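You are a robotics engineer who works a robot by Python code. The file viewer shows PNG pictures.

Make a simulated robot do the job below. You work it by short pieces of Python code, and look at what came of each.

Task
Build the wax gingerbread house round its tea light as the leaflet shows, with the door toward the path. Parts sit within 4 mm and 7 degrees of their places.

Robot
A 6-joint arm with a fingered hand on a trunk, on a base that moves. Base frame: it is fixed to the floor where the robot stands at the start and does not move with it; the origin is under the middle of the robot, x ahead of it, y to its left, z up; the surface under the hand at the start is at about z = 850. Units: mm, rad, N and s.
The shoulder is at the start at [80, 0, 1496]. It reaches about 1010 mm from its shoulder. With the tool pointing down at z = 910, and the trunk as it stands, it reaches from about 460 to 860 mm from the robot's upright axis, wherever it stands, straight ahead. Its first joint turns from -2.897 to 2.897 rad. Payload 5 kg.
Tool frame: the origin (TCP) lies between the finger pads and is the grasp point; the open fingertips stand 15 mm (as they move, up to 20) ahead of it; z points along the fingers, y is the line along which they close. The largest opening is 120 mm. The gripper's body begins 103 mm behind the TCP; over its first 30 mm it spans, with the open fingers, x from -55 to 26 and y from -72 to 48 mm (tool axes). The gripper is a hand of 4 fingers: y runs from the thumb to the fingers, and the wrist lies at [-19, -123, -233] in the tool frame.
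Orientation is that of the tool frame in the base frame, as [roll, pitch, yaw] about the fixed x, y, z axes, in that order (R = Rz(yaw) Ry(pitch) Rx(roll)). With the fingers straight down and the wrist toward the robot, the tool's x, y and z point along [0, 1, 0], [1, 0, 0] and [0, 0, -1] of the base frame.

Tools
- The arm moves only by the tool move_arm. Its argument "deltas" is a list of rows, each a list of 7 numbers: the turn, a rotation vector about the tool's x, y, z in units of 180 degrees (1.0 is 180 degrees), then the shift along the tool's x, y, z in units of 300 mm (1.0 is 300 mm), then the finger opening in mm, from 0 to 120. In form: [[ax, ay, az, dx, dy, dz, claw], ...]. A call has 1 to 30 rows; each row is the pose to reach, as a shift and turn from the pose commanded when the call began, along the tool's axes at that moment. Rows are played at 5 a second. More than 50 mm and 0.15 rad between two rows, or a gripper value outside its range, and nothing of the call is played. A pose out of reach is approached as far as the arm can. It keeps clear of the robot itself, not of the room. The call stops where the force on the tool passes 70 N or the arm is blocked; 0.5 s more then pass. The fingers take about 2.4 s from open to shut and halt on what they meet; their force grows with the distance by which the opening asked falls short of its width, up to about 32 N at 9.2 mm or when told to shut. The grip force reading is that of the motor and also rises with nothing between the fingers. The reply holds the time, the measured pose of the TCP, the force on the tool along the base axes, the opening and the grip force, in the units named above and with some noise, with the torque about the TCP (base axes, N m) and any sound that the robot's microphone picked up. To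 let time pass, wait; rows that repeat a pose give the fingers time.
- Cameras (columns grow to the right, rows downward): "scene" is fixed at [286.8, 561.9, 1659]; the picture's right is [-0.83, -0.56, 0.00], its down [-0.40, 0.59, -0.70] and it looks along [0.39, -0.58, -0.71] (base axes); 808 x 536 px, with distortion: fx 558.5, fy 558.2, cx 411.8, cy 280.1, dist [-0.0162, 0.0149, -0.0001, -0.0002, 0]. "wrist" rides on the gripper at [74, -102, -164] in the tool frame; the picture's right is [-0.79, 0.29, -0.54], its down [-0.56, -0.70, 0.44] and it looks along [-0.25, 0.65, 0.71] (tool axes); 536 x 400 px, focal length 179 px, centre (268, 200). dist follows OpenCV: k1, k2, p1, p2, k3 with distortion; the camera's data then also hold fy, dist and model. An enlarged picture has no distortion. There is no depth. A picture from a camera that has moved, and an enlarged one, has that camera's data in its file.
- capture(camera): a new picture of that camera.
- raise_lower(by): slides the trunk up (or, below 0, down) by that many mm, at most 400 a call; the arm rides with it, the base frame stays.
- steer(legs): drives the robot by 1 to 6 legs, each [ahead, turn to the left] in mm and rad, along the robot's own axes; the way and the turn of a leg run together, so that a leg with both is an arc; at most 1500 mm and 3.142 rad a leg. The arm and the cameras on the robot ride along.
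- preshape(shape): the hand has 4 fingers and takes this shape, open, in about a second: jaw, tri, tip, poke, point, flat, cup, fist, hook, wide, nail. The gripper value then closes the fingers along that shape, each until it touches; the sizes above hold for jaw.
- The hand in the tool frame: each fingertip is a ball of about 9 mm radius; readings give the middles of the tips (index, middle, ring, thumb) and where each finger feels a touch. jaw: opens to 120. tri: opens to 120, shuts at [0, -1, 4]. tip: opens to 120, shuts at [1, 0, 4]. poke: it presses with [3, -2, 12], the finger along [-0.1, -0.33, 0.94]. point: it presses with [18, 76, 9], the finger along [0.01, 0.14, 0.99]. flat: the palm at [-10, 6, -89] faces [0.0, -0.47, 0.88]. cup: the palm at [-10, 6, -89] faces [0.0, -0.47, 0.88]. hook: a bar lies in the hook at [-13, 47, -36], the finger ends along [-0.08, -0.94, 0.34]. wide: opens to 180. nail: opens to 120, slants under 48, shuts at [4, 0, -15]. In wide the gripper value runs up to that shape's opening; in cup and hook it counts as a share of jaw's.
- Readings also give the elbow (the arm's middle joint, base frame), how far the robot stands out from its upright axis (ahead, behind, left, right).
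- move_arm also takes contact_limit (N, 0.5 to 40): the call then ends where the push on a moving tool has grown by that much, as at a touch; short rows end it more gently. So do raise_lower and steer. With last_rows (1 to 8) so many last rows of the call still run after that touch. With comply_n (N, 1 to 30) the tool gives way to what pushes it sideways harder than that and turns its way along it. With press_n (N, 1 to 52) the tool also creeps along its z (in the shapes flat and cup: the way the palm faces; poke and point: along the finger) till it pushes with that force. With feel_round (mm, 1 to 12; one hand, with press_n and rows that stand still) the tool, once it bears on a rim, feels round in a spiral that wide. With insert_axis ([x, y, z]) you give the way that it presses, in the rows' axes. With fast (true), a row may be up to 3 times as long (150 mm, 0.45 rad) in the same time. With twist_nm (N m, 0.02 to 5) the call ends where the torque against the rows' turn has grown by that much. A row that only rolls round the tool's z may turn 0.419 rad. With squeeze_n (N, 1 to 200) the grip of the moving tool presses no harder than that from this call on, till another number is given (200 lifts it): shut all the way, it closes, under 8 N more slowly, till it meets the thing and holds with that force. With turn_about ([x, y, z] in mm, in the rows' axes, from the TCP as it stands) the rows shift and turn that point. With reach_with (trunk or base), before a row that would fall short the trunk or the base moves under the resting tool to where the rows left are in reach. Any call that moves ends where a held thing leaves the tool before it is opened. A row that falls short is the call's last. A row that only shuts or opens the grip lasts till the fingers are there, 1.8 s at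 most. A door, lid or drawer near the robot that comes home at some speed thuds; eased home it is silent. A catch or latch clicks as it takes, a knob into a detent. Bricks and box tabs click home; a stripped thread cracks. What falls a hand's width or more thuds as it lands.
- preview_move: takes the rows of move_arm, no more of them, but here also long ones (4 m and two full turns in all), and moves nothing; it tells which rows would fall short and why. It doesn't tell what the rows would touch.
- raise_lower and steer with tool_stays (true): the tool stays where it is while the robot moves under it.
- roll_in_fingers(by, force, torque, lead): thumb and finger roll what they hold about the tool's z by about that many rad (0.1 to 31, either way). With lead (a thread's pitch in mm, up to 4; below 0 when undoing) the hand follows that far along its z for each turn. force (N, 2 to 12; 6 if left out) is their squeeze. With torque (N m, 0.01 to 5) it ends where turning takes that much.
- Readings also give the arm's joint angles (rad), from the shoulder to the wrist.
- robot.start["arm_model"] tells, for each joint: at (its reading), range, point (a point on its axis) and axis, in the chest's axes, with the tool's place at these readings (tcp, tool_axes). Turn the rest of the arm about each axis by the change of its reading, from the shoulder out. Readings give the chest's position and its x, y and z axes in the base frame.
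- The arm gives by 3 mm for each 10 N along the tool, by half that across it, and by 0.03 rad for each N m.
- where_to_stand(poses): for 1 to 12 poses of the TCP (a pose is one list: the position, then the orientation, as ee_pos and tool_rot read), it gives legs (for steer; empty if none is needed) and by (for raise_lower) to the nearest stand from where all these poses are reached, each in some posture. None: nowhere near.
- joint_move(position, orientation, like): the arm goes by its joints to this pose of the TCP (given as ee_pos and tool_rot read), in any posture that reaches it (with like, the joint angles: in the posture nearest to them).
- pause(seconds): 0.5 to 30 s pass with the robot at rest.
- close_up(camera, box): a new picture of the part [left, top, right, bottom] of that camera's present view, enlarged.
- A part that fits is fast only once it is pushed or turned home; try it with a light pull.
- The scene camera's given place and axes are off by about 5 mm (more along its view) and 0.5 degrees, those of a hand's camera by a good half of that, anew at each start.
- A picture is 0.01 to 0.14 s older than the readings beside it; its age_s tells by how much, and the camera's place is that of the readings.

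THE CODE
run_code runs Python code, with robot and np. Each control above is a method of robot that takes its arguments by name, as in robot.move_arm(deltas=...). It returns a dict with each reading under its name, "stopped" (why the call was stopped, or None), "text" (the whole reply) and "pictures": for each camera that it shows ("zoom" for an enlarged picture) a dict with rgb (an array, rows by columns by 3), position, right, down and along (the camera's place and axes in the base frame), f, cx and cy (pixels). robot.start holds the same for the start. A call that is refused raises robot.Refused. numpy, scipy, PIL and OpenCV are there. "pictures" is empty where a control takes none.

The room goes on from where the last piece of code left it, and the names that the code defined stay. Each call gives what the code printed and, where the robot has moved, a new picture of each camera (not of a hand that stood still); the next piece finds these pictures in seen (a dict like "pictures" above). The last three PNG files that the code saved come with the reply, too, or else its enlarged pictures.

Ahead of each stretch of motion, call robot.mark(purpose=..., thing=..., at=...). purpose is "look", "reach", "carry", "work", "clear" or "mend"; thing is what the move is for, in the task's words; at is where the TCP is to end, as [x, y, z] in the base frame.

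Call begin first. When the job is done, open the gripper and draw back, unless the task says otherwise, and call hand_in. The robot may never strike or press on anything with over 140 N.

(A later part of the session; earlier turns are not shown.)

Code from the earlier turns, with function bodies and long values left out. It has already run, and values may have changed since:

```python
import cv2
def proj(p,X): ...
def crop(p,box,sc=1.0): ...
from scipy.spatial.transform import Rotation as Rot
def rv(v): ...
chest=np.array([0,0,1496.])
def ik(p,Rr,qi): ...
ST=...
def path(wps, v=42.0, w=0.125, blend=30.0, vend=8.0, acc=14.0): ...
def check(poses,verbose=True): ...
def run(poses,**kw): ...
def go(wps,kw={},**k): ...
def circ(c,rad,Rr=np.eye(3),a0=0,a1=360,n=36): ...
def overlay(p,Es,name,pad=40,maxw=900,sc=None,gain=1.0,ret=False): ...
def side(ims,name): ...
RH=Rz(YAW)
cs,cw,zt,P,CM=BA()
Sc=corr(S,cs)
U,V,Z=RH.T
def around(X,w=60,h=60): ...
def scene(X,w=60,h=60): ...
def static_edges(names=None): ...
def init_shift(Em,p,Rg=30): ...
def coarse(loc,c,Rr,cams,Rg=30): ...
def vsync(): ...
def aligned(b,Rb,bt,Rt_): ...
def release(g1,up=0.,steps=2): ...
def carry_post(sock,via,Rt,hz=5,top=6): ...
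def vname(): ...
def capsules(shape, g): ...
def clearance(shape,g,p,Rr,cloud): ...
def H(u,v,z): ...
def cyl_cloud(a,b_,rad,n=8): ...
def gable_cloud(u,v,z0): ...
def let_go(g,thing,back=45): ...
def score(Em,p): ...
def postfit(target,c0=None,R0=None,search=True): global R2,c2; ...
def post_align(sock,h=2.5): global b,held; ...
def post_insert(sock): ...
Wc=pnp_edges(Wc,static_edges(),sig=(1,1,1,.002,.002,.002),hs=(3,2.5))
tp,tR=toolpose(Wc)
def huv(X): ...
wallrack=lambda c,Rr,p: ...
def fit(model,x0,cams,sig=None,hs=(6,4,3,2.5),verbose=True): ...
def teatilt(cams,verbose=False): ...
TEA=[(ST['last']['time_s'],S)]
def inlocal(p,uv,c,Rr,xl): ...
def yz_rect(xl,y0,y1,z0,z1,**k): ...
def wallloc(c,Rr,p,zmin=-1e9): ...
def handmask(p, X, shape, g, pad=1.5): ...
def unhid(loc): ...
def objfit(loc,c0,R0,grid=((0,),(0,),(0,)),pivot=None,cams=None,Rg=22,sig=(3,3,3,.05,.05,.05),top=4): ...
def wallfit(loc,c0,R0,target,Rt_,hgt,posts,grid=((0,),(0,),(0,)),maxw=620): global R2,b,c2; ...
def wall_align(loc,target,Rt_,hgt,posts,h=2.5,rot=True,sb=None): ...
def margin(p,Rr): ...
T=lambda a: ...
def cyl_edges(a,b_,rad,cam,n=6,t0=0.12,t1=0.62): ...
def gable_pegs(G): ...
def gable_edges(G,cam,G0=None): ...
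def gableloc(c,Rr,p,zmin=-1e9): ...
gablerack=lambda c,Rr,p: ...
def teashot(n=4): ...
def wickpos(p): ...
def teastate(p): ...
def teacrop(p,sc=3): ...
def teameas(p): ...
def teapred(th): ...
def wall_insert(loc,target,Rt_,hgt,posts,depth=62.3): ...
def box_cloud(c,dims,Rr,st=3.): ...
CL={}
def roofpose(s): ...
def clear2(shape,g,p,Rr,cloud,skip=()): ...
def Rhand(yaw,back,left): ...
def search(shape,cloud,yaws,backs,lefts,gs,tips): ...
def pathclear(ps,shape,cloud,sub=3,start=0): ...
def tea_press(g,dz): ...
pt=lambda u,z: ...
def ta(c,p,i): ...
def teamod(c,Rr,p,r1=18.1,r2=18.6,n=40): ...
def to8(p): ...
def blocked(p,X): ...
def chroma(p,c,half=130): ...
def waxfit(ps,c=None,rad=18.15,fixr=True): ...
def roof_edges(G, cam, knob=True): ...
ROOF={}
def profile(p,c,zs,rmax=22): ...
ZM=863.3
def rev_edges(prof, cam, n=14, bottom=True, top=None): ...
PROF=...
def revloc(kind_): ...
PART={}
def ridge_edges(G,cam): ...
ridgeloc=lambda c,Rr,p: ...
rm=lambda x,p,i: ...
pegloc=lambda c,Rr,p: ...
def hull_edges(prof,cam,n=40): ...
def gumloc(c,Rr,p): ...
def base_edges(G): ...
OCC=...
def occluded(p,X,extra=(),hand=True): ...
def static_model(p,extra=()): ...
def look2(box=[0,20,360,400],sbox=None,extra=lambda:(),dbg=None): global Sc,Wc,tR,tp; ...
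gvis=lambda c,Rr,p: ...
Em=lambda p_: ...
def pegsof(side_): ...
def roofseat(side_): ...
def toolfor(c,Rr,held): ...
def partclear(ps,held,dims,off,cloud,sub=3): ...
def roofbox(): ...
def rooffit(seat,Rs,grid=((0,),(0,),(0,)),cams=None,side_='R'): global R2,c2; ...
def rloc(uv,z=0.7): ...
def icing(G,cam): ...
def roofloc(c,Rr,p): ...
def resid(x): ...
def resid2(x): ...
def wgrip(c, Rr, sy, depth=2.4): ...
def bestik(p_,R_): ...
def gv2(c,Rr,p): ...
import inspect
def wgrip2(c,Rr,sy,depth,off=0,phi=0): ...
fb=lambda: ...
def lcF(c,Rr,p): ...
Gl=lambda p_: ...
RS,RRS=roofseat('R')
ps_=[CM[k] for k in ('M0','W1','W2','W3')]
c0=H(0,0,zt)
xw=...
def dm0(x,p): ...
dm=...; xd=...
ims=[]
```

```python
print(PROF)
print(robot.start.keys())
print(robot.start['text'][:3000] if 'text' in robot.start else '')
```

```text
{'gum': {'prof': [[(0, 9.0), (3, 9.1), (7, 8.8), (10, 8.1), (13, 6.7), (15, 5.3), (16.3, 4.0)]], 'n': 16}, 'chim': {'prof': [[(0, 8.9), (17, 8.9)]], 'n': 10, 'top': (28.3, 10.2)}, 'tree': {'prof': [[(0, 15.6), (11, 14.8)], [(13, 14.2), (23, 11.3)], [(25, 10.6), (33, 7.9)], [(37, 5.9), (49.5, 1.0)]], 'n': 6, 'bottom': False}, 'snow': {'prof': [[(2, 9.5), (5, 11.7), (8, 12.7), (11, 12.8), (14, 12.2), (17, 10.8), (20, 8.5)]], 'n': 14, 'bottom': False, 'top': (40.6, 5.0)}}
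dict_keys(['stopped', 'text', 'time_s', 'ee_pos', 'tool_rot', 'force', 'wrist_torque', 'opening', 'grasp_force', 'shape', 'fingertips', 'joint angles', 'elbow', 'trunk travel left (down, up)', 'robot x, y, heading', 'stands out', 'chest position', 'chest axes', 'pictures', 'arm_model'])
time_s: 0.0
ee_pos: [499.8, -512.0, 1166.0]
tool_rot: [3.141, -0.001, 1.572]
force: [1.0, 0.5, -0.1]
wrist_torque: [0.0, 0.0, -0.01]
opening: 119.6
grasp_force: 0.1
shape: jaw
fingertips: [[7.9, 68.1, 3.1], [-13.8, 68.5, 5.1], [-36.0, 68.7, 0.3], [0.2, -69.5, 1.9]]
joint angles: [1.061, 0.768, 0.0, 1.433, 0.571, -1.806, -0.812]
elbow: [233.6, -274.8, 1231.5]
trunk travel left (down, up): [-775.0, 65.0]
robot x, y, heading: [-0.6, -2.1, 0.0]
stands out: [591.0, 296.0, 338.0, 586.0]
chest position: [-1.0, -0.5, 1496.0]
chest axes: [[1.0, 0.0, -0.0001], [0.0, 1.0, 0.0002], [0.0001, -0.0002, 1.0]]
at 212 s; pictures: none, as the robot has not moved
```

```python
print({k:(len(v),huv(v).min(0) if False else ((v-H(0,0,0))@RH).min(0).round(0),((v-H(0,0,0))@RH).max(0).round(0)) for k,v in CL.items()})
def obst():
    o={}
    o['tree1']=cyl_cloud(PART['tree1'],PART['tree1']+Z*25,15.6,4);o['tree1']=np.vstack([o['tree1'],cyl_cloud(PART['tree1']+Z*25,PART['tree1']+Z*50,8,4)])
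    o['tree2']=o['tree1']-PART['tree1']+PART['tree2']
    for k in ('y1','y2','pu1','pu2'): o[k]=cyl_cloud(PART[k],PART[k]+Z*16,9,4)
    o['chim']=cyl_cloud(PART['chim'],PART['chim']+Z*28,10,5);o['snow']=np.vstack([cyl_cloud(PART['snow'],PART['snow']+Z*18,12.8,4),cyl_cloud(PART['snow']+Z*20,PART['snow']+Z*41,8.5,4)])
    return o
OB=obst()
print([ (huv(bc).round(0),np.round(dm,0)) for bc,dm,R_ in OCC])
cloudT=np.vstack([CL[k] for k in ('posts','walls','gB','gD','base','pegs','roofR')]+[OB['tree1'],OB['tree2'],OB['pu2']])
def lowest(shape,g,p,Rr):
    return min(min((p+Rr@a)[2],(p+Rr@b_)[2])-rad for a,b_,rad in capsules(shape,g))
res=[]
import time;t0=time.time()
cs_=cloudT[::2]
for yaw in range(-40,131,10):
  for back in (-20,-10,0,10,20):
    for left in (0,10,20,30,40):
      Rr=Rhand(yaw,back,left)
      for g in (120,):
        caps=capsules('tri',g);ti=8
        ball=H(-19,0,zt+18.5);p_=ball-Rr@caps[ti][0]
        lo=lowest('tri',g,p_,Rr)-ZM-3
        if lo<2: continue
        cl_,i=clear2('tri',g,p_,Rr,cs_)
        res.append((cl_,i,round(lo),yaw,back,left,g))
res.sort(key=lambda t:-t[0]);print(time.time()-t0)
for x in res[:30]:
    Rr=Rhand(*x[3:6]);p_=ball-Rr@capsules('tri',x[6])[8][0];print(x,margin(p_,Rr))
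```

```text
{'posts': (1096, array([-60., -55., 885.]), array([ 60.,  55., 947.])), 'walls': (1472, array([-44., -48., 885.]), array([ 44.,  48., 947.])), 'gB': (3074, array([ 47., -56., 884.]), array([  53.,   56., 1002.])), 'gD': (3074, array([-53., -56., 884.]), array([ -47.,   56., 1002.])), 'base': (2964, array([-117.,  -94.,  883.]), array([ 73.,  94., 885.])), 'pegs': (108, array([-99., -73., 885.]), array([-89.,  73., 897.])), 'roofL': (1378, array([-68.,  11., 942.]), array([ 68.,  69., 992.])), 'roofR': (1378, array([-68., -69., 942.]), array([ 68., -11., 992.]))}
[(array([ 50.,  45., 916.]), array([20., 20., 63.])), (array([ 50., -45., 916.]), array([20., 20., 63.])), (array([-50.,  45., 916.]), array([20., 20., 63.])), (array([-50., -45., 916.]), array([20., 20., 63.])), (array([ -0.,  45., 916.]), array([90,  7, 63])), (array([  0., -45., 916.]), array([90,  7, 63])), (array([ 50.,  -0., 916.]), array([ 7, 80, 63])), (array([ 50.,  -0., 952.]), array([  7., 118.,   8.])), (array([ 50.,  -0., 959.]), array([  7., 101.,   8.])), (array([ 50.,  -0., 966.]), array([ 7., 85.,  8.])), (array([ 50.,  -0., 973.]), array([ 7., 68.,  8.])), (array([ 50.,  -0., 980.]), array([ 7., 52.,  8.])), (array([ 50.,  -0., 987.]), array([ 7., 35.,  8.])), (array([-50.,  -0., 916.]), array([ 7, 80, 63])), (array([-50.,  -0., 952.]), array([  7., 118.,   8.])), (array([-50.,  -0., 959.]), array([  7., 101.,   8.])), (array([-50.,  -0., 966.]), array([ 7., 85.,  8.])), (array([-50.,  -0., 973.]), array([ 7., 68.,  8.])), (array([-50.,  -0., 980.]), array([ 7., 52.,  8.])), (array([-50.,  -0., 987.]), array([ 7., 35.,  8.])), (array([-22.,  -0., 874.]), array([190, 187,  22]))]
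2.970179319381714
(11.3, 8, 3, 120, -20, 20, 120) e2 m0.17 j3 elb0.21
(10.0, 0, 14, 130, -20, 20, 120) e8 m0.17 j3 elb0.21
(5.0, 10, 28, 130, -20, 10, 120) e3 m0.17 j3 elb0.21
(4.5, 10, 25, 120, -20, 10, 120) e0 m0.23 j5 elb0.39
(4.1, 10, 16, 110, -20, 10, 120) e0 m0.25 j5 elb0.55
(3.8, 10, 7, 100, -20, 10, 120) e0 m0.30 j5 elb0.67
(3.3, 10, 20, 130, -10, 10, 120) e0 m0.07 j5 elb0.84
(2.7, 10, 15, 120, -10, 10, 120) e0 m0.14 j5 elb0.90
(2.3, 10, 9, 110, -10, 10, 120) e0 m0.21 j5 elb0.96
(2.1, 10, 5, 100, -10, 10, 120) e0 m0.28 j5 elb1.01
(1.9, 10, 5, 120, 0, 10, 120) e0 m0.17 j5 elb1.16
(1.6, 10, 2, 80, 0, 10, 120) e0 m0.51 j5 elb1.33
(1.6, 10, 3, 110, 0, 10, 120) e0 m0.25 j5 elb1.20
(1.4, 10, 2, 90, 0, 10, 120) e0 m0.42 j5 elb1.28
(1.4, 10, 2, 100, 0, 10, 120) e0 m0.34 j5 elb1.24
(1.0, 12, 3, 70, 0, 10, 120) e0 m0.60 j5 elb1.37
(-0.0, 10, 5, 80, 10, 10, 120) e0 m0.62 j5 elb1.47
(-1.0, 16, 28, -30, 0, 10, 120) e0 m0.78 j5 elb1.49
(-1.1, 10, 9, 70, 10, 10, 120) e0 m0.72 j5 elb1.50
(-3.1, 10, 15, 60, 10, 10, 120) e0 m0.82 j5 elb1.53
(-4.0, 12, 28, -40, 0, 10, 120) e0 m0.69 j5 elb1.47
(-4.4, 16, 21, -40, -10, 10, 120) e0 m0.57 j5 elb1.34
(-4.5, 16, 16, 20, 0, 10, 120) e0 m0.93 j5 elb1.50
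(-5.7, 0, 7, 130, 0, 10, 120) e0 m0.09 j5 elb1.12
(-6.1, 16, 15, -30, -10, 10, 120) e0 m0.65 j5 elb1.36
(-6.2, 12, 14, 10, 0, 20, 120) e0 m0.92 j5 elb1.47
(-6.5, 10, 28, -30, 10, 20, 120) e0 m0.87 j5 elb1.51
(-6.5, 10, 14, 80, -20, 0, 120) e0 m0.39 j5 elb0.83
(-6.6, 10, 23, 90, -20, 0, 120) e0 m0.32 j5 elb0.75
(-6.6, 10, 28, 100, -20, 0, 120) e0 m0.26 j5 elb0.65
at 212 s; pictures: none, as the robot has not moved
```

```python
res=[]
for vb in (3,8):
 for yaw in range(70,121,10):
  for back in (-20,-15,-10,-5,0):
    for left in (6,9,12,15,18):
        Rr=Rhand(yaw,back,left);g=120;caps=capsules('tri',g)
        ball=H(-15,vb,zt+18.5);p_=ball-Rr@caps[8][0]
        lo=lowest('tri',g,p_,Rr)-ZM-3
        if lo<5: continue
        cl_,i=clear2('tri',g,p_,Rr,cs_,skip=(8,))
        res.append((cl_,i,round(lo),yaw,back,left,vb))
res.sort(key=lambda t:-t[0])
for x in res[:24]:
    Rr=Rhand(*x[3:6]);p_=H(-15,x[6],zt+18.5)-Rr@capsules('tri',120)[8][0];print(x,margin(p_,Rr))
LS,RLS=roofseat('L');print(ROOF['2'][0] if isinstance(ROOF['2'],(tuple,list)) else ROOF['2'])
c_,R_=ROOF['2'];print(huv(c_),RH.T@R_)
for sy in (1,-1):
    p_,Rt=wgrip(c_,R_,sy,2.6);print(sy,RH.T@Rt[:,1],margin(p_,Rt),margin(p_+Z*50,Rt))
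for phi in (-8,0,8):
    p_,Rt=wgrip2(LS,RLS,-1,2.6,0,phi);print(phi,RH.T@Rt[:,2],margin(p_,Rt),margin(p_+RLS[:,2]*27,Rt),margin(p_+RLS[:,2]*45+Z*20,Rt))
print(chest)
```

```text
(15.3, 10, 14, 120, -20, 15, 8) e2 m0.17 j3 elb0.21
(14.3, 10, 7, 120, -20, 18, 3) e3 m0.17 j3 elb0.21
(14.3, 10, 9, 120, -15, 15, 8) e0 m0.20 j5 elb0.64
(13.6, 10, 7, 120, -20, 18, 8) e4 m0.17 j3 elb0.21
(12.6, 10, 20, 120, -20, 12, 8) e1 m0.17 j3 elb0.21
(11.9, 10, 11, 110, -20, 12, 8) e0 m0.30 j5 elb0.48
(11.6, 10, 14, 120, -20, 15, 3) e2 m0.17 j3 elb0.21
(11.6, 10, 15, 120, -15, 12, 8) e0 m0.18 j5 elb0.66
(10.9, 10, 8, 110, -15, 12, 8) e0 m0.24 j5 elb0.75
(10.8, 10, 10, 120, -10, 12, 8) e0 m0.16 j5 elb0.86
(10.6, 10, 9, 120, -15, 15, 3) e0 m0.19 j5 elb0.65
(10.2, 10, 5, 120, -5, 12, 8) e0 m0.17 j5 elb1.01
(9.8, 10, 27, 120, -20, 9, 8) e0 m0.17 j3 elb0.21
(9.2, 10, 18, 110, -20, 9, 8) e0 m0.28 j5 elb0.49
(8.8, 10, 20, 120, -20, 12, 3) e1 m0.17 j3 elb0.21
(8.8, 10, 9, 100, -20, 9, 8) e0 m0.32 j5 elb0.63
(8.8, 10, 22, 120, -15, 9, 8) e0 m0.17 j5 elb0.67
(8.2, 10, 11, 110, -20, 12, 3) e0 m0.29 j5 elb0.48
(8.2, 10, 15, 110, -15, 9, 8) e0 m0.23 j5 elb0.76
(8.0, 10, 17, 120, -10, 9, 8) e0 m0.15 j5 elb0.87
(7.8, 10, 15, 120, -15, 12, 3) e0 m0.18 j5 elb0.66
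(7.7, 10, 8, 100, -15, 9, 8) e0 m0.29 j5 elb0.84
(7.5, 10, 12, 120, -5, 9, 8) e0 m0.16 j5 elb1.02
(7.4, 10, 12, 110, -10, 9, 8) e0 m0.22 j5 elb0.93
peg spacing 99.69619597771603
[598.94 280.01 875.73]
[-33.15 288.67 875.73] [[ 1. -0. -0.]
 [ 0.  1.  0.]
 [ 0. -0.  1.]]
1 [ 0. -1.  0.] e23 m0.17 j3 elb0.21 e3 m0.17 j3 elb0.21
-1 [-0.  1. -0.] e0 m0.77 j5 elb1.01 e0 m0.64 j5 elb1.19
-8 [ 0.13 -0.64 -0.76] e0 m0.25 j5 elb1.48 e0 m0.20 j5 elb1.50 e0 m0.11 j5 elb1.55
0 [-0.01 -0.64 -0.77] e0 m0.19 j5 elb1.34 e0 m0.14 j5 elb1.37 e0 m0.06 j5 elb1.42
8 [-0.15 -0.64 -0.76] e0 m0.15 j5 elb1.19 e0 m0.10 j5 elb1.22 e0 m0.02 j5 elb1.28
[   0.     0.  1535.8]
at 212 s; pictures: none, as the robot has not moved
```

```python
RT=Rhand(110,-15,11);BALL=H(-15.5,5,zt+18.8);tb=np.array([0,-69.5,2.0])
pT=BALL-RT@tb
ex=np.array(Z+0.27*V+0.12*U);ex/=np.linalg.norm(ex)
print([clear2('tri',120,pT+ex*d,RT,cloudT,skip=(8,) if d<5 else ()) for d in (0,10,20,35,50,70,90,110)])
vsync();sav=dict(ST);ST['g']=120
Rm1=tR@rv(Rot.from_matrix(tR.T@RT).as_rotvec()*0.65)
wps=[(tp+RRS[:,2]*42,tR,120),(H(-25,20,1040),Rm1,120),(pT+ex*118,RT,120),(pT+ex*62,RT,120)]
ps=path(wps,v=36,w=0.11,blend=20);w,q=check(ps);hc=pathclear(ps,'tri',cloudT);print(hc)
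ST.update(sav)
```

```text
[(8.4, 10), (4.0, 10), (1.9, 10), (6.8, 10), (12.3, 9), (16.1, 11), (28.7, 8), (39.4, 8)]
rows 15 ikerr 20.21 maxdq 0.09 margin 0.00 [ 0.    0.61  0.    0.96  0.52 -1.93 -1.57]
[13.5, 20.2, 31.6, 34.6, 26.6, 23.1, 22.9, 24.1, 27.0, 20.1, 21.9, 32.2, 26.3, 16.1, 13.2]
at 212 s; pictures: none, as the robot has not moved
```

```python
for a,b_ in ((0.45,0.1),(0.55,0.1),(0.65,0.1),(0.55,0.0),(0.55,0.2)):
    ex=np.array(Z+a*V+b_*U);ex/=np.linalg.norm(ex)
    print(a,b_,[clear2('tri',120,pT+ex*d,RT,cloudT,skip=(8,) if d<5 else ()) for d in (0,10,20,30,40,50,70,90)])
ex=np.array(Z+0.5*V+0.1*U);ex/=np.linalg.norm(ex)
print([margin(pT+ex*d,RT) for d in (0,30,60,90,120)])
q=ST['q'].copy()
for p_,R_,g in ps:
    q,e=ik(p_,R_,q);print(huv(p_).round(0),round(e,1),q.round(2))
```

```text
0.45 0.1 [(8.4, 10), (5.4, 10), (5.1, 10), (8.5, 10), (10.9, 8), (6.8, 8), (11.6, 8), (28.0, 8)]
0.55 0.1 [(8.4, 10), (6.2, 10), (6.6, 10), (10.5, 10), (8.0, 8), (3.2, 8), (7.8, 8), (24.9, 8)]
0.65 0.1 [(8.4, 10), (6.9, 10), (8.0, 10), (11.0, 8), (5.6, 8), (0.2, 8), (5.0, 8), (22.1, 8)]
0.55 0.0 [(8.4, 10), (6.2, 10), (6.6, 10), (10.6, 10), (8.0, 8), (3.1, 8), (7.9, 8), (22.2, 8)]
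0.55 0.2 [(8.4, 10), (6.3, 10), (6.5, 10), (10.3, 10), (8.3, 8), (3.5, 8), (7.1, 8), (24.0, 8)]
['e0 m0.23 j5 elb0.76', 'e0 m0.16 j5 elb0.86', 'e0 m0.10 j5 elb0.94', 'e0 m0.05 j5 elb1.01', 'e0 m0.01 j5 elb1.06']
[-19. -52. 982.] 0.0 [ 0.59  0.44  0.    0.94  1.27 -1.86 -1.97]
[-20. -64. 999.] 0.0 [ 0.61  0.44  0.    1.    1.27 -1.9  -1.91]
[ -20.  -56. 1009.] 0.0 [ 0.58  0.44  0.    1.09  1.22 -1.92 -1.84]
[ -21.  -42. 1015.] 0.0 [ 0.52  0.43  0.    1.17  1.16 -1.94 -1.76]
[ -22.  -28. 1020.] 0.0 [ 0.47  0.44  0.    1.23  1.09 -1.96 -1.7 ]
[ -23.  -14. 1026.] 0.0 [ 0.41  0.45  0.    1.28  1.02 -1.99 -1.64]
[ -24.    0. 1032.] 4.9 [ 0.34  0.47  0.    1.3   0.95 -2.01 -1.59]
[ -25.   15. 1038.] 16.1 [ 0.27  0.49  0.    1.3   0.87 -2.01 -1.55]
[ -25.   35. 1035.] 20.2 [ 0.2   0.52  0.    1.26  0.79 -2.01 -1.52]
[ -25.   59. 1027.] 18.2 [ 0.12  0.56  0.    1.2   0.7  -2.01 -1.51]
[ -25.   82. 1019.] 14.1 [ 0.04  0.6   0.    1.11  0.62 -2.01 -1.49]
[ -25.   97. 1005.] 5.0 [-0.01  0.63  0.    1.05  0.56 -2.01 -1.49]
[-28.  93. 983.] 0.0 [-0.01  0.62  0.    1.02  0.54 -1.98 -1.53]
[-30.  89. 967.] 0.0 [ 0.    0.61  0.    0.98  0.53 -1.95 -1.56]
[-31.  87. 959.] 0.0 [ 0.    0.61  0.    0.96  0.52 -1.93 -1.57]
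at 212 s; pictures: none, as the robot has not moved
```

```python
RT=Rhand(108,-18,11);pT=BALL-RT@tb
e1=np.array([3,15,22.]);e2=np.array([6,25,56.])
print([clear2('tri',120,pT+RH@d,RT,cloudT,skip=(8,) if d[2]<5 else ()) for d in (e1*0,e1*.33,e1*.66,e1,(e1*2+e2)/3,(e1+2*e2)/3,e2)],lowest('tri',120,pT,RT)-ZM,margin(pT,RT))
def byball(u,v,z,Rr,g=120): return (H(u,v,z)-Rr@tb,Rr,g)
sav=dict(ST);ST['g']=120
wps=[(tp+RRS[:,2]*40,tR,120),byball(-15,-68,1003,Rhand(96,-12,-14)),byball(-8,-8,1012,Rhand(100,-24,2)),byball(-8,30,998,Rhand(104,-23,9)),(pT+RH@e2,RT,120)]
ps=path(wps,v=36,w=0.11,blend=14);w,q=check(ps);hc=pathclear(ps,'tri',np.vstack([cloudT,cyl_cloud(RS,RS+RRS[:,2]*12,11)]));print(hc)
q=ST['q'].copy();mm=[]
for p_,R_,g in ps:
    q,e=ik(p_,R_,q);mm.append((round(q[3],2),round(q[5],2)))
print(mm)
ST.update(sav)
```

```text
[(8.9, 10), (7.6, 10), (7.9, 10), (10.9, 10), (8.9, 8), (5.6, 8), (7.3, 8)] 12.750691042740073 e0 m0.26 j5 elb0.64
rows 15 ikerr 10.36 maxdq 0.08 margin 0.00 [-0.01  0.65  0.    0.87  0.53 -1.89 -1.53]
[13.5, 20.1, 31.0, 32.4, 29.1, 22.3, 19.2, 15.8, 11.9, 10.3, 7.5, 13.0, 25.1, 13.1, 7.3]
[(np.float64(0.94), np.float64(-1.86)), (np.float64(0.99), np.float64(-1.9)), (np.float64(1.06), np.float64(-1.92)), (np.float64(1.11), np.float64(-1.94)), (np.float64(1.14), np.float64(-1.96)), (np.float64(1.16), np.float64(-1.99)), (np.float64(1.16), np.float64(-2.01)), (np.float64(1.13), np.float64(-2.01)), (np.float64(1.07), np.float64(-2.01)), (np.float64(0.98), np.float64(-2.01)), (np.float64(0.91), np.float64(-2.01)), (np.float64(0.89), np.float64(-1.98)), (np.float64(0.87), np.float64(-1.94)), (np.float64(0.87), np.float64(-1.91)), (np.float64(0.87), np.float64(-1.89))]
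at 212 s; pictures: none, as the robot has not moved
```

```python
sav=dict(ST);ST['g']=120
wps=[(tp+RRS[:,2]*40,tR,120),byball(-18,-68,1006,Rhand(88,8,-14)),byball(-13,-8,1016,Rhand(92,2,2)),byball(-9,28,1000,Rhand(100,-8,9)),(pT+RH@[6,25,60],RT,120)]
ps=path(wps,v=36,w=0.11,blend=14);w,q=check(ps);hc=pathclear(ps,'tri',np.vstack([cloudT,cyl_cloud(RS,RS+RRS[:,2]*12,11)]));print(hc)
q=ST['q'].copy();mm=[]
for p_,R_,g in ps:
    q,e=ik(p_,R_,q);mm.append(float(round(q[5],2)))
print(mm)
ST.update(sav)
if w<0.5 and min(hc)>7 and min(mm)>-1.97:
    let_go(120,'roof half')
    robot.mark(purpose='mend',thing='tea light, tipped in its well',at=pT.tolist())
    r=run(ps);print(r['fingertips'])
```

```text
rows 15 ikerr 0.00 maxdq 0.17 margin 0.08 [-0.01  0.65  0.    0.88  0.53 -1.91 -1.52]
[13.5, 20.8, 31.7, 30.8, 22.9, 20.9, 15.9, 15.3, 11.5, 12.9, 19.3, 26.6, 22.1, 14.0, 10.3]
[-1.86, -1.89, -1.87, -1.84, -1.83, -1.82, -1.82, -1.84, -1.86, -1.89, -1.91, -1.92, -1.92, -1.91, -1.91]
t 213.9 pos [569.9, -49.4, 971.5] err [-0.3  1.1  0.4] [-0.02 -0.14 -0.07] F [0.0, -0.4, 0.2] T [-0.02, 0.0, 0.07] open 119.8 gf 0.1 
   | mean force: [-0.13, -0.04, -0.31]
   | joints allow a turn about the tool's z of: [3.491, -0.524]
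t 217.3 pos [578.1, 90.3, 959.7] err [-0.1  1.3 -0. ] [-0.07 -0.23 -0.02] F [0.5, -0.2, -0.7] T [0.02, 0.02, 0.03] open 119.8 gf 0.2 
   | joints allow a turn about the tool's z of: [3.142, -0.349]
[[11.9, 68.2, 4.6], [-11.7, 68.5, 4.7], [-33.2, -7.6, -66.3], [0.0, -70.4, 1.8]]
at 217 s; pictures: scene, wrist
```

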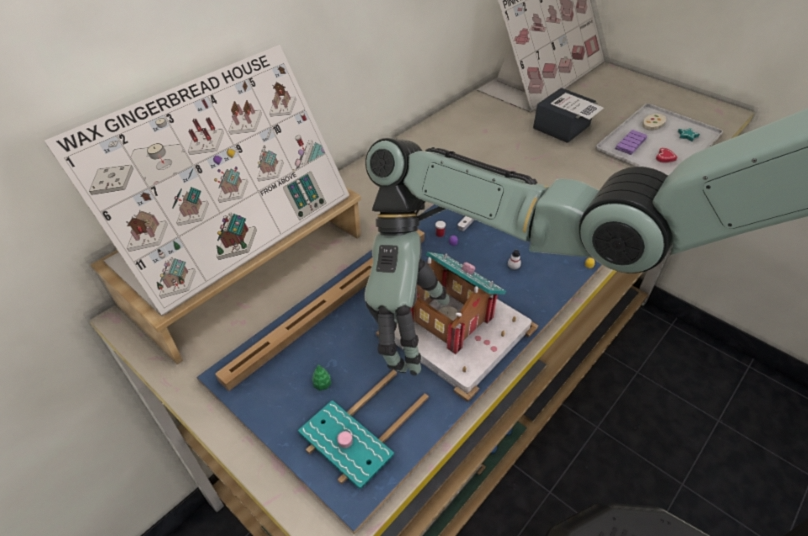

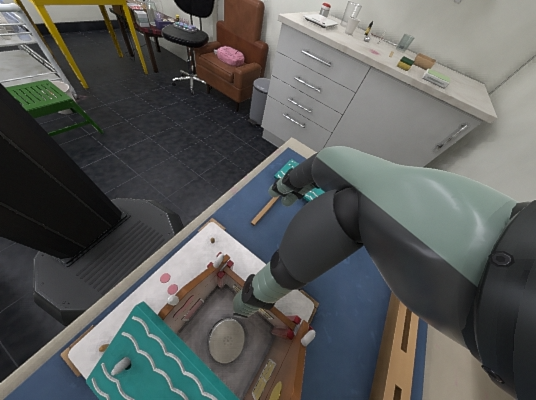

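```python
OCC.append((RS-RRS[:,2]*2.85,np.array([140.,76,9]),RRS))
sb=around(H(0,10,935),130,130)
look2([50,150,350,400],sb,dbg='dbg.png')
x,qs,E=waxfit([Wc]);print('wax centre',x[:3],'tilt about u,v',np.degrees(x[3:5]))
im1=overlay(Wc,[E],'a.png',maxw=620,pad=150,ret=True)
ballnow=tp+tR@tb;print('ball',huv(ballnow))
bs=lambda p_:circ(ballnow,9,np.linalg.qr(np.c_[p_['position']-ballnow,np.eye(3)[:,:2]])[0][:,[1,2,0]],n=24)
im2=overlay(Sc,[bs(Sc)],'a.png',maxw=620,pad=110,ret=True);im3=overlay(Wc,[bs(Wc)],'a.png',maxw=420,pad=90,ret=True)
side([im1,im2,im3],'a.png')
```

```text
fit [-0.15  0.11  0.66 -0.   -0.    0.  ] sd [0.36 0.43 0.17 0.   0.   0.  ] inl 0.92
W63 feat ['dot2', 'dot3'] 213 tool [-29.72  96.42 960.87] - ee [-0.35 -1.39  1.17]
wax centre [0.84 0.08 0.01] tilt about u,v [2.68 6.06]
ball [-10.06  29.87 965.13]
at 217 s; pictures: dbg.png, a.png
```

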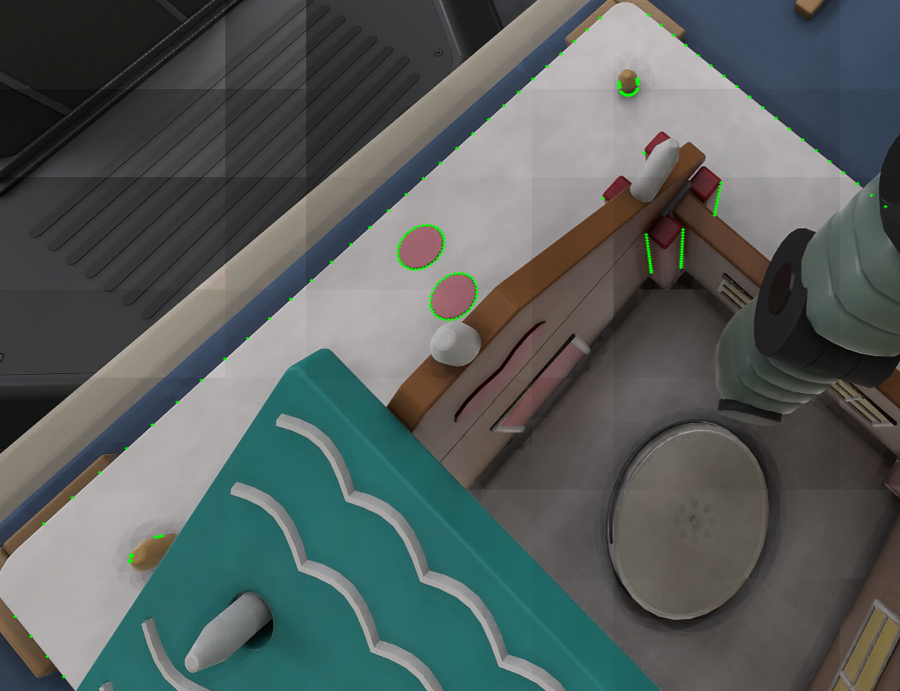

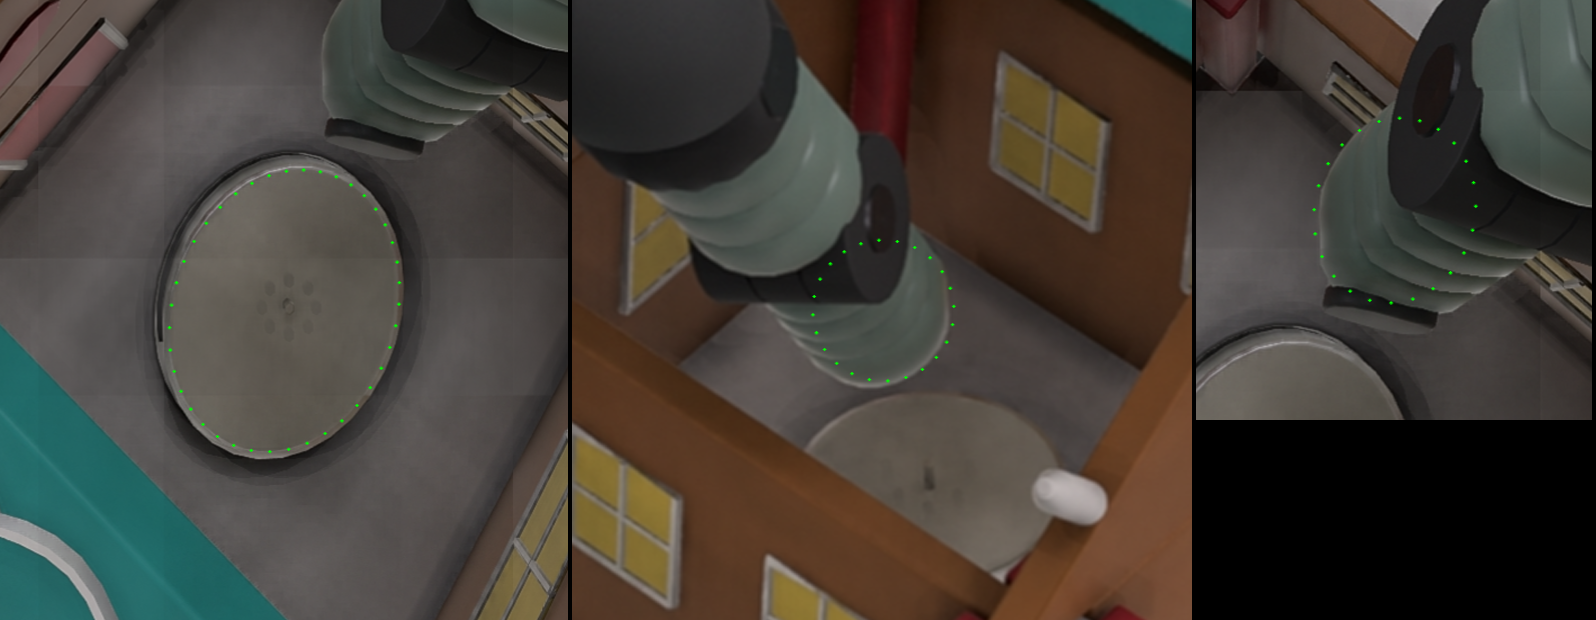

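```python
print('wick',teameas(teashot()))
tb=np.array([0,-70.,1.9]);BALL=H(-16.3,3.5,zt+18.8);pT=BALL-RT@tb
vsync()
ps=path([(pT+RH@[3,15,23],RT,120),(pT+RH@[0,1,5],RT,120)],v=5,blend=6,vend=4,acc=5)
ps+=[(pT+Z*d,RT,120) for d in (3.2,1.8,0.6,-0.5,-1.5,-2.4,-3.2)]
print(len(ps),pathclear(ps,'tri',cloudT));check(ps)
robot.mark(purpose='mend',thing='tea light, tipped in its well',at=pT.tolist())
r=run(ps,contact_limit=3);print(r['fingertips'])
look2([50,150,350,400],sb)
print('ball',huv(tp+tR@np.array(r['fingertips'][3])),zt+18.8)
Ew=circ(H(0.7,0,zt+10),18.15,np.eye(3),n=40)
side([overlay(Wc,[Ew],'a.png',maxw=620,pad=150,ret=True),overlay(Sc,[Ew],'a.png',maxw=620,pad=110,ret=True)],'a.png')
```

```text
wick [224.49 145.04 136.64 144.77 170.91 141.64]
21 [8.7, 7.0, 6.6, 6.7, 7.9, 9.2, 10.4, 10.3, 8.6, 6.9, 5.6, 5.1, 5.2, 5.5, 5.8, 6.4, 7.3, 7.8, 6.8, 5.9, 5.1]
rows 21 ikerr 0.00 maxdq 0.02 margin 0.11 [ 0.04  0.68  0.    0.63  0.49 -1.73 -1.67]
t 222.2 pos [569.6, 66.3, 897.0] err [0. 0. 0.] [0. 0. 0.] F [-0.3, 0.1, 2.1] T [-0.14, -0.02, -0.04] open 114.6 gf 0.1 STOP stopped in row 21: the force on the tool changed by as much as was asked; the commanded pose now lies on the row's line, as far along as the tool got
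   | touch: [-, -, -, [-2.5, -70.3, 9.8]]
   | joints allow a turn about the tool's z of: [3.316, 0.0]
   | stopped in row 21: the force on the tool changed by as much as was asked; the commanded pose now lies on the row's line, as far along as the tool got
[[11.9, 68.2, 4.6], [-11.7, 68.5, 4.7], [-33.2, -7.6, -66.3], [0.4, -70.8, 1.8]]
fit [ 0.88 -0.05  1.48 -0.    0.    0.  ] sd [0.23 0.38 0.15 0.   0.   0.  ] inl 0.89
W64 feat ['dot3'] 168 tool [-35.07  70.78 898.71] - ee [-0.44 -2.14  1.71]
ball [-15.6    2.88 903.86] 903.9619356349531
at 222 s; pictures: scene, wrist, a.png
```

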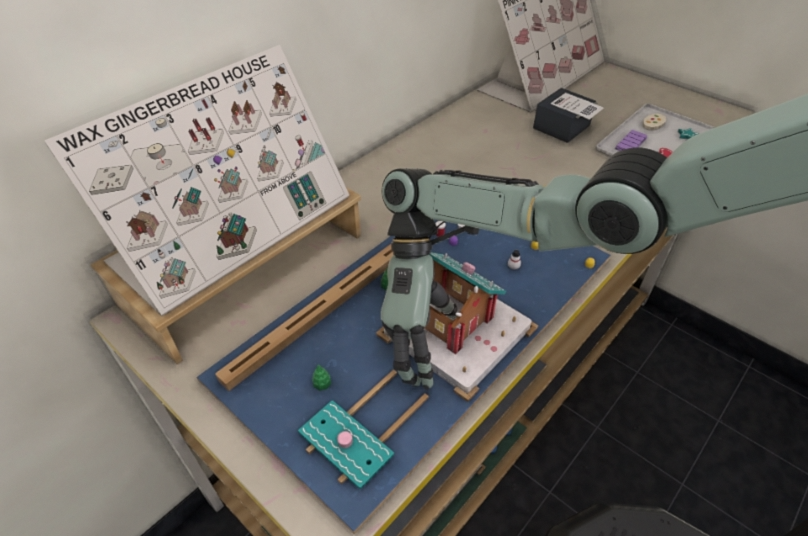

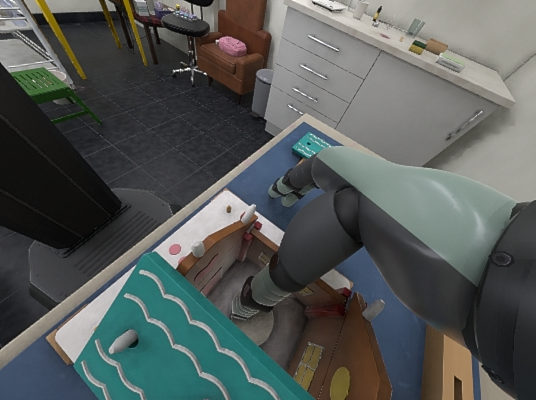

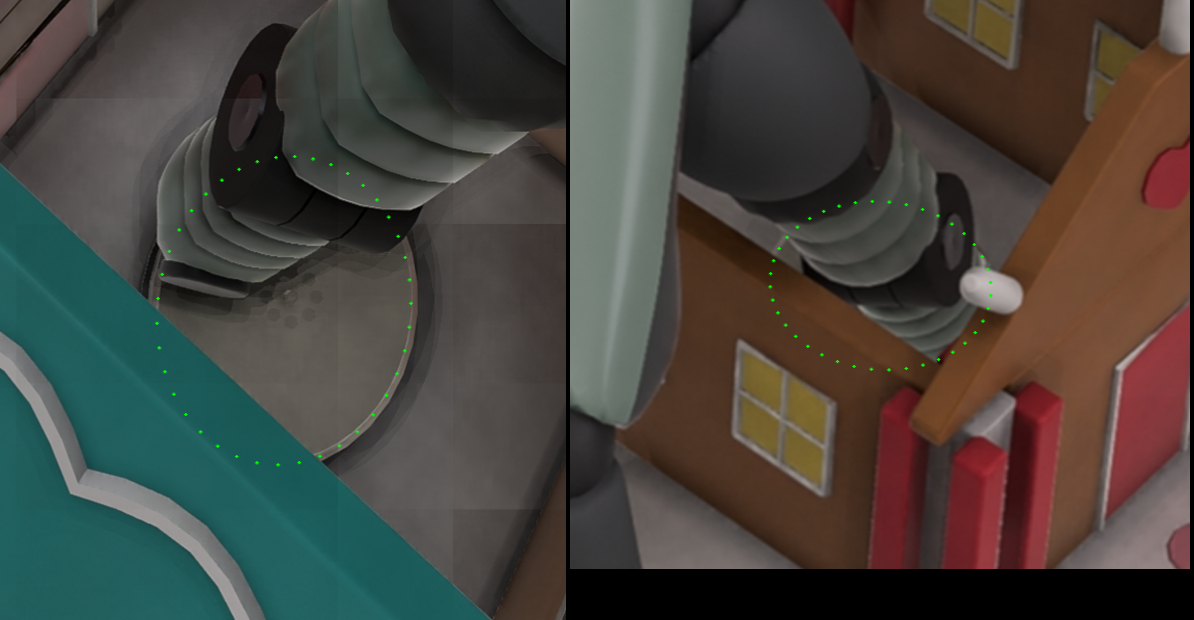

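```python
def waxpos(p_):
    c=H(0,0,zt+10);q=chroma(p_,c)
    E0=circ(c,18.15,np.eye(3),n=120);vis=~occluded(p_,E0[:,:3],extra=[(tp+tR@[0,-72,-12],[26,30,50],tR)],hand=True)
    x=fit(lambda x,p,i:circ(c+RH@[x[0],x[1],0],18.15,np.eye(3),n=120)[vis],[0.3,0],[q],[1,1],hs=(8,5,3,2),verbose=False);return x,vis.sum()
print('before',waxpos(Wc));W64=Wc
vsync();p0=tp.copy()
r=run([(p0+U*a-Z*b_,tR,120) for a,b_ in ((0.8,0.5),(1.8,0.8),(2.8,0.9),(3.8,0.9))]);print(r['fingertips'])
look2([50,150,350,400],sb)
print('ball',huv(tp+tR@np.array(r['fingertips'][3])),'after',waxpos(Wc))
side([overlay(W64,[Ew],'a.png',maxw=700,pad=60,ret=True),overlay(Wc,[Ew],'a.png',maxw=700,pad=60,ret=True)],'a.png')
```

```text
before (array([0.3, 0. ]), np.int64(0))
t 223.4 pos [573.1, 63.3, 897.1] err [ 0.2 -0.4 -0.7] [-0.27  0.07 -0.01] F [-1.9, -1.0, 6.4] T [-0.53, -0.1, -0.1] open 111.2 gf 0.1 
   | touch: [-, -, -, [-6.6, -75.3, 9.9]]
   | joints allow a turn about the tool's z of: [3.316, 0.0]
[[11.9, 68.2, 4.6], [-11.7, 68.5, 4.7], [-33.2, -7.6, -66.3], [1.1, -68.1, 1.9]]
fit [ 0.66  0.37  0.85 -0.    0.    0.  ] sd [0.24 0.39 0.15 0.   0.   0.  ] inl 0.85
W65 feat ['dot3'] 163 tool [-30.58  69.48 899.23] - ee [ 0.35 -1.    2.13]
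ball [-12.61   3.99 904.84] after (array([0.3, 0. ]), np.int64(0))
at 231 s; pictures: scene, wrist, a.png
```

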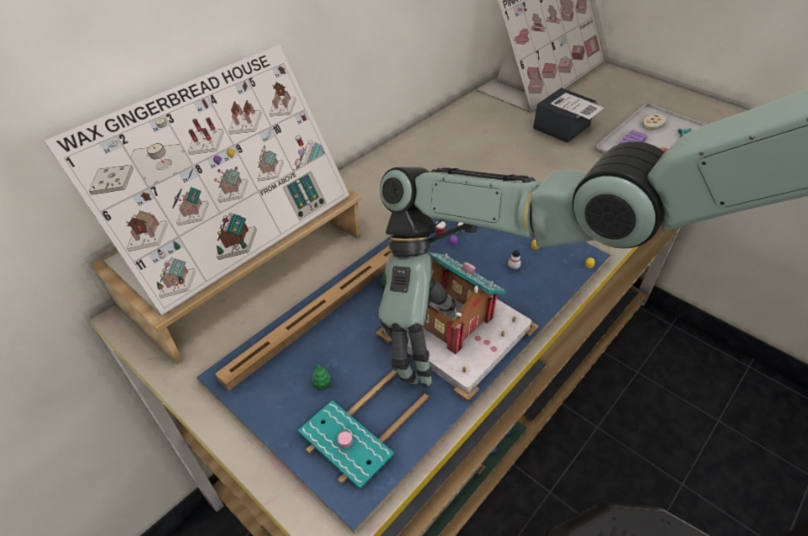

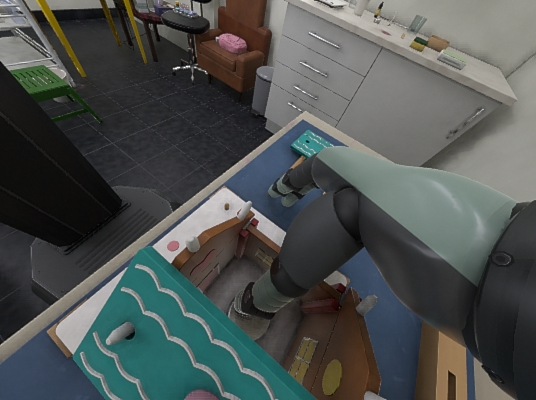

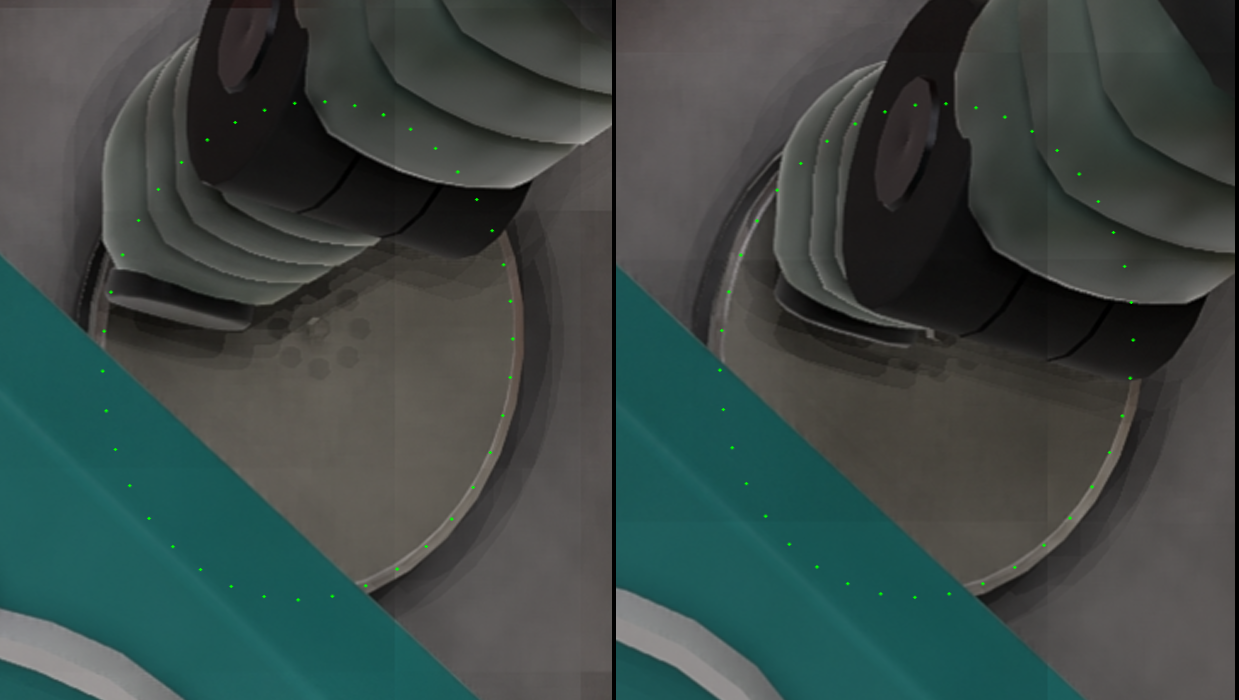

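```python
vsync();p0=tp.copy()
ps=[(p0+RH@np.array(d),tR,120) for d in ((0,0.9,1.0),(0.2,1.8,2.1),(0.4,2.7,3.4),(0.6,5,7),(0.5,11,16),(0.5,18,30),(1,24,46),(1.5,27,58))]
print(pathclear(ps,'tri',cloudT))
robot.mark(purpose='clear',thing='tea light',at=ps[-1][0].tolist())
r=run(ps);T0=r['time_s']-1.4;print(r['fingertips'])
```

```text
[7.3, 7.2, 7.0, 6.2, 5.9, 7.9, 5.6, 5.8]
t 233.5 pos [577.6, 89.6, 954.5] err [-0.8  0.7 -2.7] [0.73 0.26 0.11] F [0.1, -0.1, -1.2] T [-0.02, -0.02, 0.01] open 119.9 gf 0.1 
   | joints allow a turn about the tool's z of: [3.142, -0.175]
[[11.9, 68.2, 4.6], [-11.7, 68.5, 4.7], [-33.2, -7.6, -66.3], [0.6, -70.2, 2.1]]
at 233 s; pictures: scene, wrist
```

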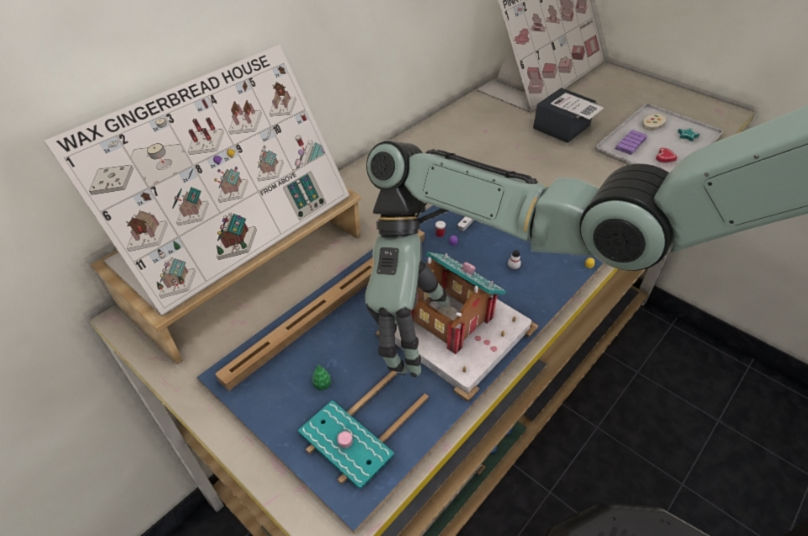

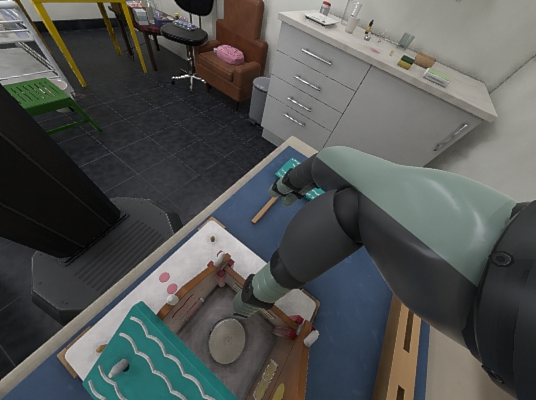

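```python
print('wick',teameas(teashot()))
look2([50,150,350,400],sb)
x,qs,E=waxfit([Wc]);print('wax centre',x[:3],'tilt about u,v',np.degrees(x[3:5]))
side([overlay(CM['W63'],[Ew],'a.png',maxw=520,pad=40,ret=True),overlay(Wc,[Ew],'a.png',maxw=520,pad=40,ret=True),overlay(Sc,[Ew],'a.png',maxw=520,pad=40,ret=True)],'a.png')
```

```text
wick [224.36 127.47 136.8  145.12 170.32 141.62]
fit [-0.1   0.17  0.91 -0.   -0.    0.  ] sd [0.36 0.44 0.17 0.   0.   0.  ] inl 0.90
W66 feat ['dot2', 'dot3'] 212 tool [-30.06  96.13 955.91] - ee [-0.23 -0.93  1.41]
wax centre [0.74 0.06 0.01] tilt about u,v [2.58 6.41]
at 233 s; pictures: a.png
```

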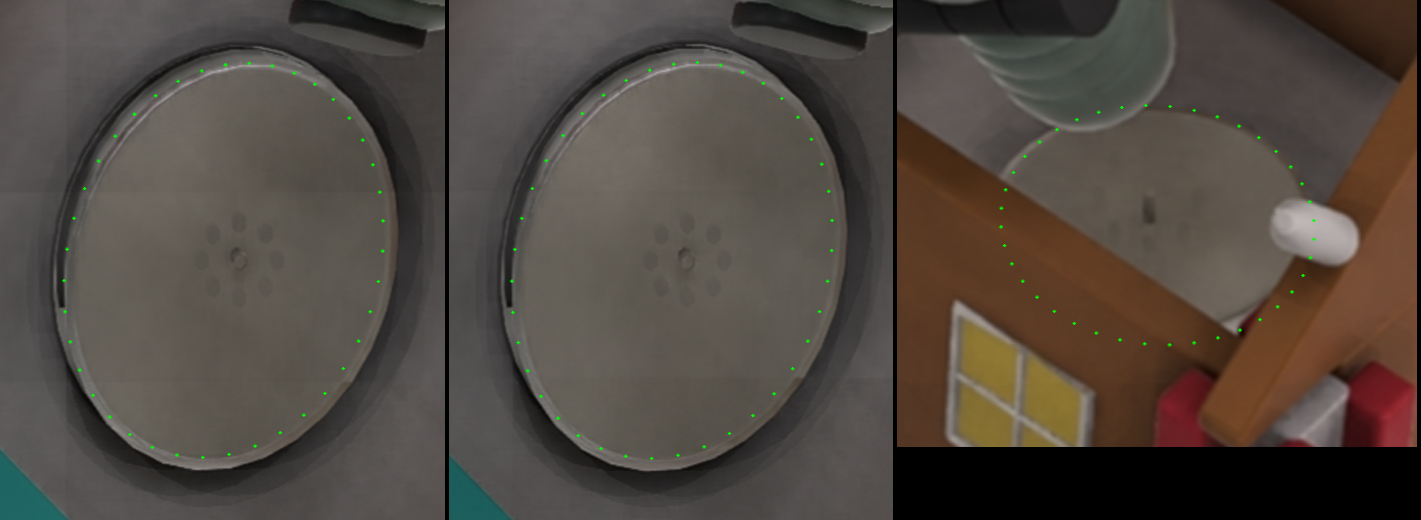

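```python
BALL=H(-17.6,2.5,zt+18.8);pT=BALL-RT@tb
vsync()
robot.mark(purpose='mend',thing='tea light, tipped in its well',at=pT.tolist())
r=go([(pT+RH@[3,15,24],RT,120),(pT+RH@[0,0.5,4.0],RT,120)],v=16,blend=6,vend=6,acc=8)
look2([50,150,350,400],sb);print('ball',huv(tp+tR@tb))
vsync();dz=(tp+tR@tb)[2]-BALL[2];dd=BALL-(tp+tR@tb);dd[2]=0;p0=tp+dd*0.5
ps=[(p0-Z*(dz+d),tR,120) for d in (-2.2,-0.9,0.1,0.9,1.6,2.2,2.8)]
r=run(ps,contact_limit=2.5);print(r['fingertips'])
look2([110,220,330,400])
print('ball',huv(tp+tR@np.array(r['fingertips'][3])),zt+18.8);Wa=Wc
Ewell=circ(H(0,0,zt),19.7,np.eye(3),n=40)
side([overlay(W64,[Ew,Ewell],'a.png',maxw=700,pad=40,ret=True),overlay(Wc,[Ew,Ewell],'a.png',maxw=700,pad=40,ret=True)],'a.png')
```

```text
t 235.2 pos [567.8, 65.5, 903.2] err [ 1.2  1.8 -0.4] [-0.01  0.12  0.23] F [-0.4, -0.1, 0.4] T [-0.02, 0.01, -0.01] open 119.9 gf 0.1 
   | joints allow a turn about the tool's z of: [3.491, 0.0]
fit [ 1.    0.19  0.58 -0.    0.    0.  ] sd [0.23 0.39 0.15 0.   0.   0.  ] inl 0.91
W67 feat ['dot3'] 170 tool [-37.24  70.52 903.33] - ee [-0.83 -1.32  0.13]
ball [-17.04   3.61 907.74]
t 237.1 pos [566.9, 66.5, 897.1] err [0. 0. 0.] [0. 0. 0.] F [0.0, 0.0, 1.7] T [-0.12, 0.0, -0.01] open 114.3 gf 0.1 STOP stopped in row 7: the force on the tool changed by as much as was asked; the commanded pose now lies on the row's line, as far along as the tool got
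   | touch: [-, -, -, [-3.3, -70.3, 10.4]]
   | joints allow a turn about the tool's z of: [3.316, 0.0]
   | stopped in row 7: the force on the tool changed by as much as was asked; the commanded pose now lies on the row's line, as far along as the tool got
[[11.9, 68.2, 4.6], [-11.7, 68.5, 4.7], [-33.2, -7.6, -66.3], [0.6, -70.2, 2.1]]
fit [ 0.62 -0.32  1.71  0.   -0.    0.  ] sd [0.34 0.57 0.33 0.   0.   0.  ] inl 0.81
W68 feat ['dot3'] 102 tool [-37.39  70.25 898.74] - ee [-0.11 -2.56  1.64]
ball [-17.68   3.01 903.54] 903.9619356349531
at 237 s; pictures: scene, wrist, a.png
```

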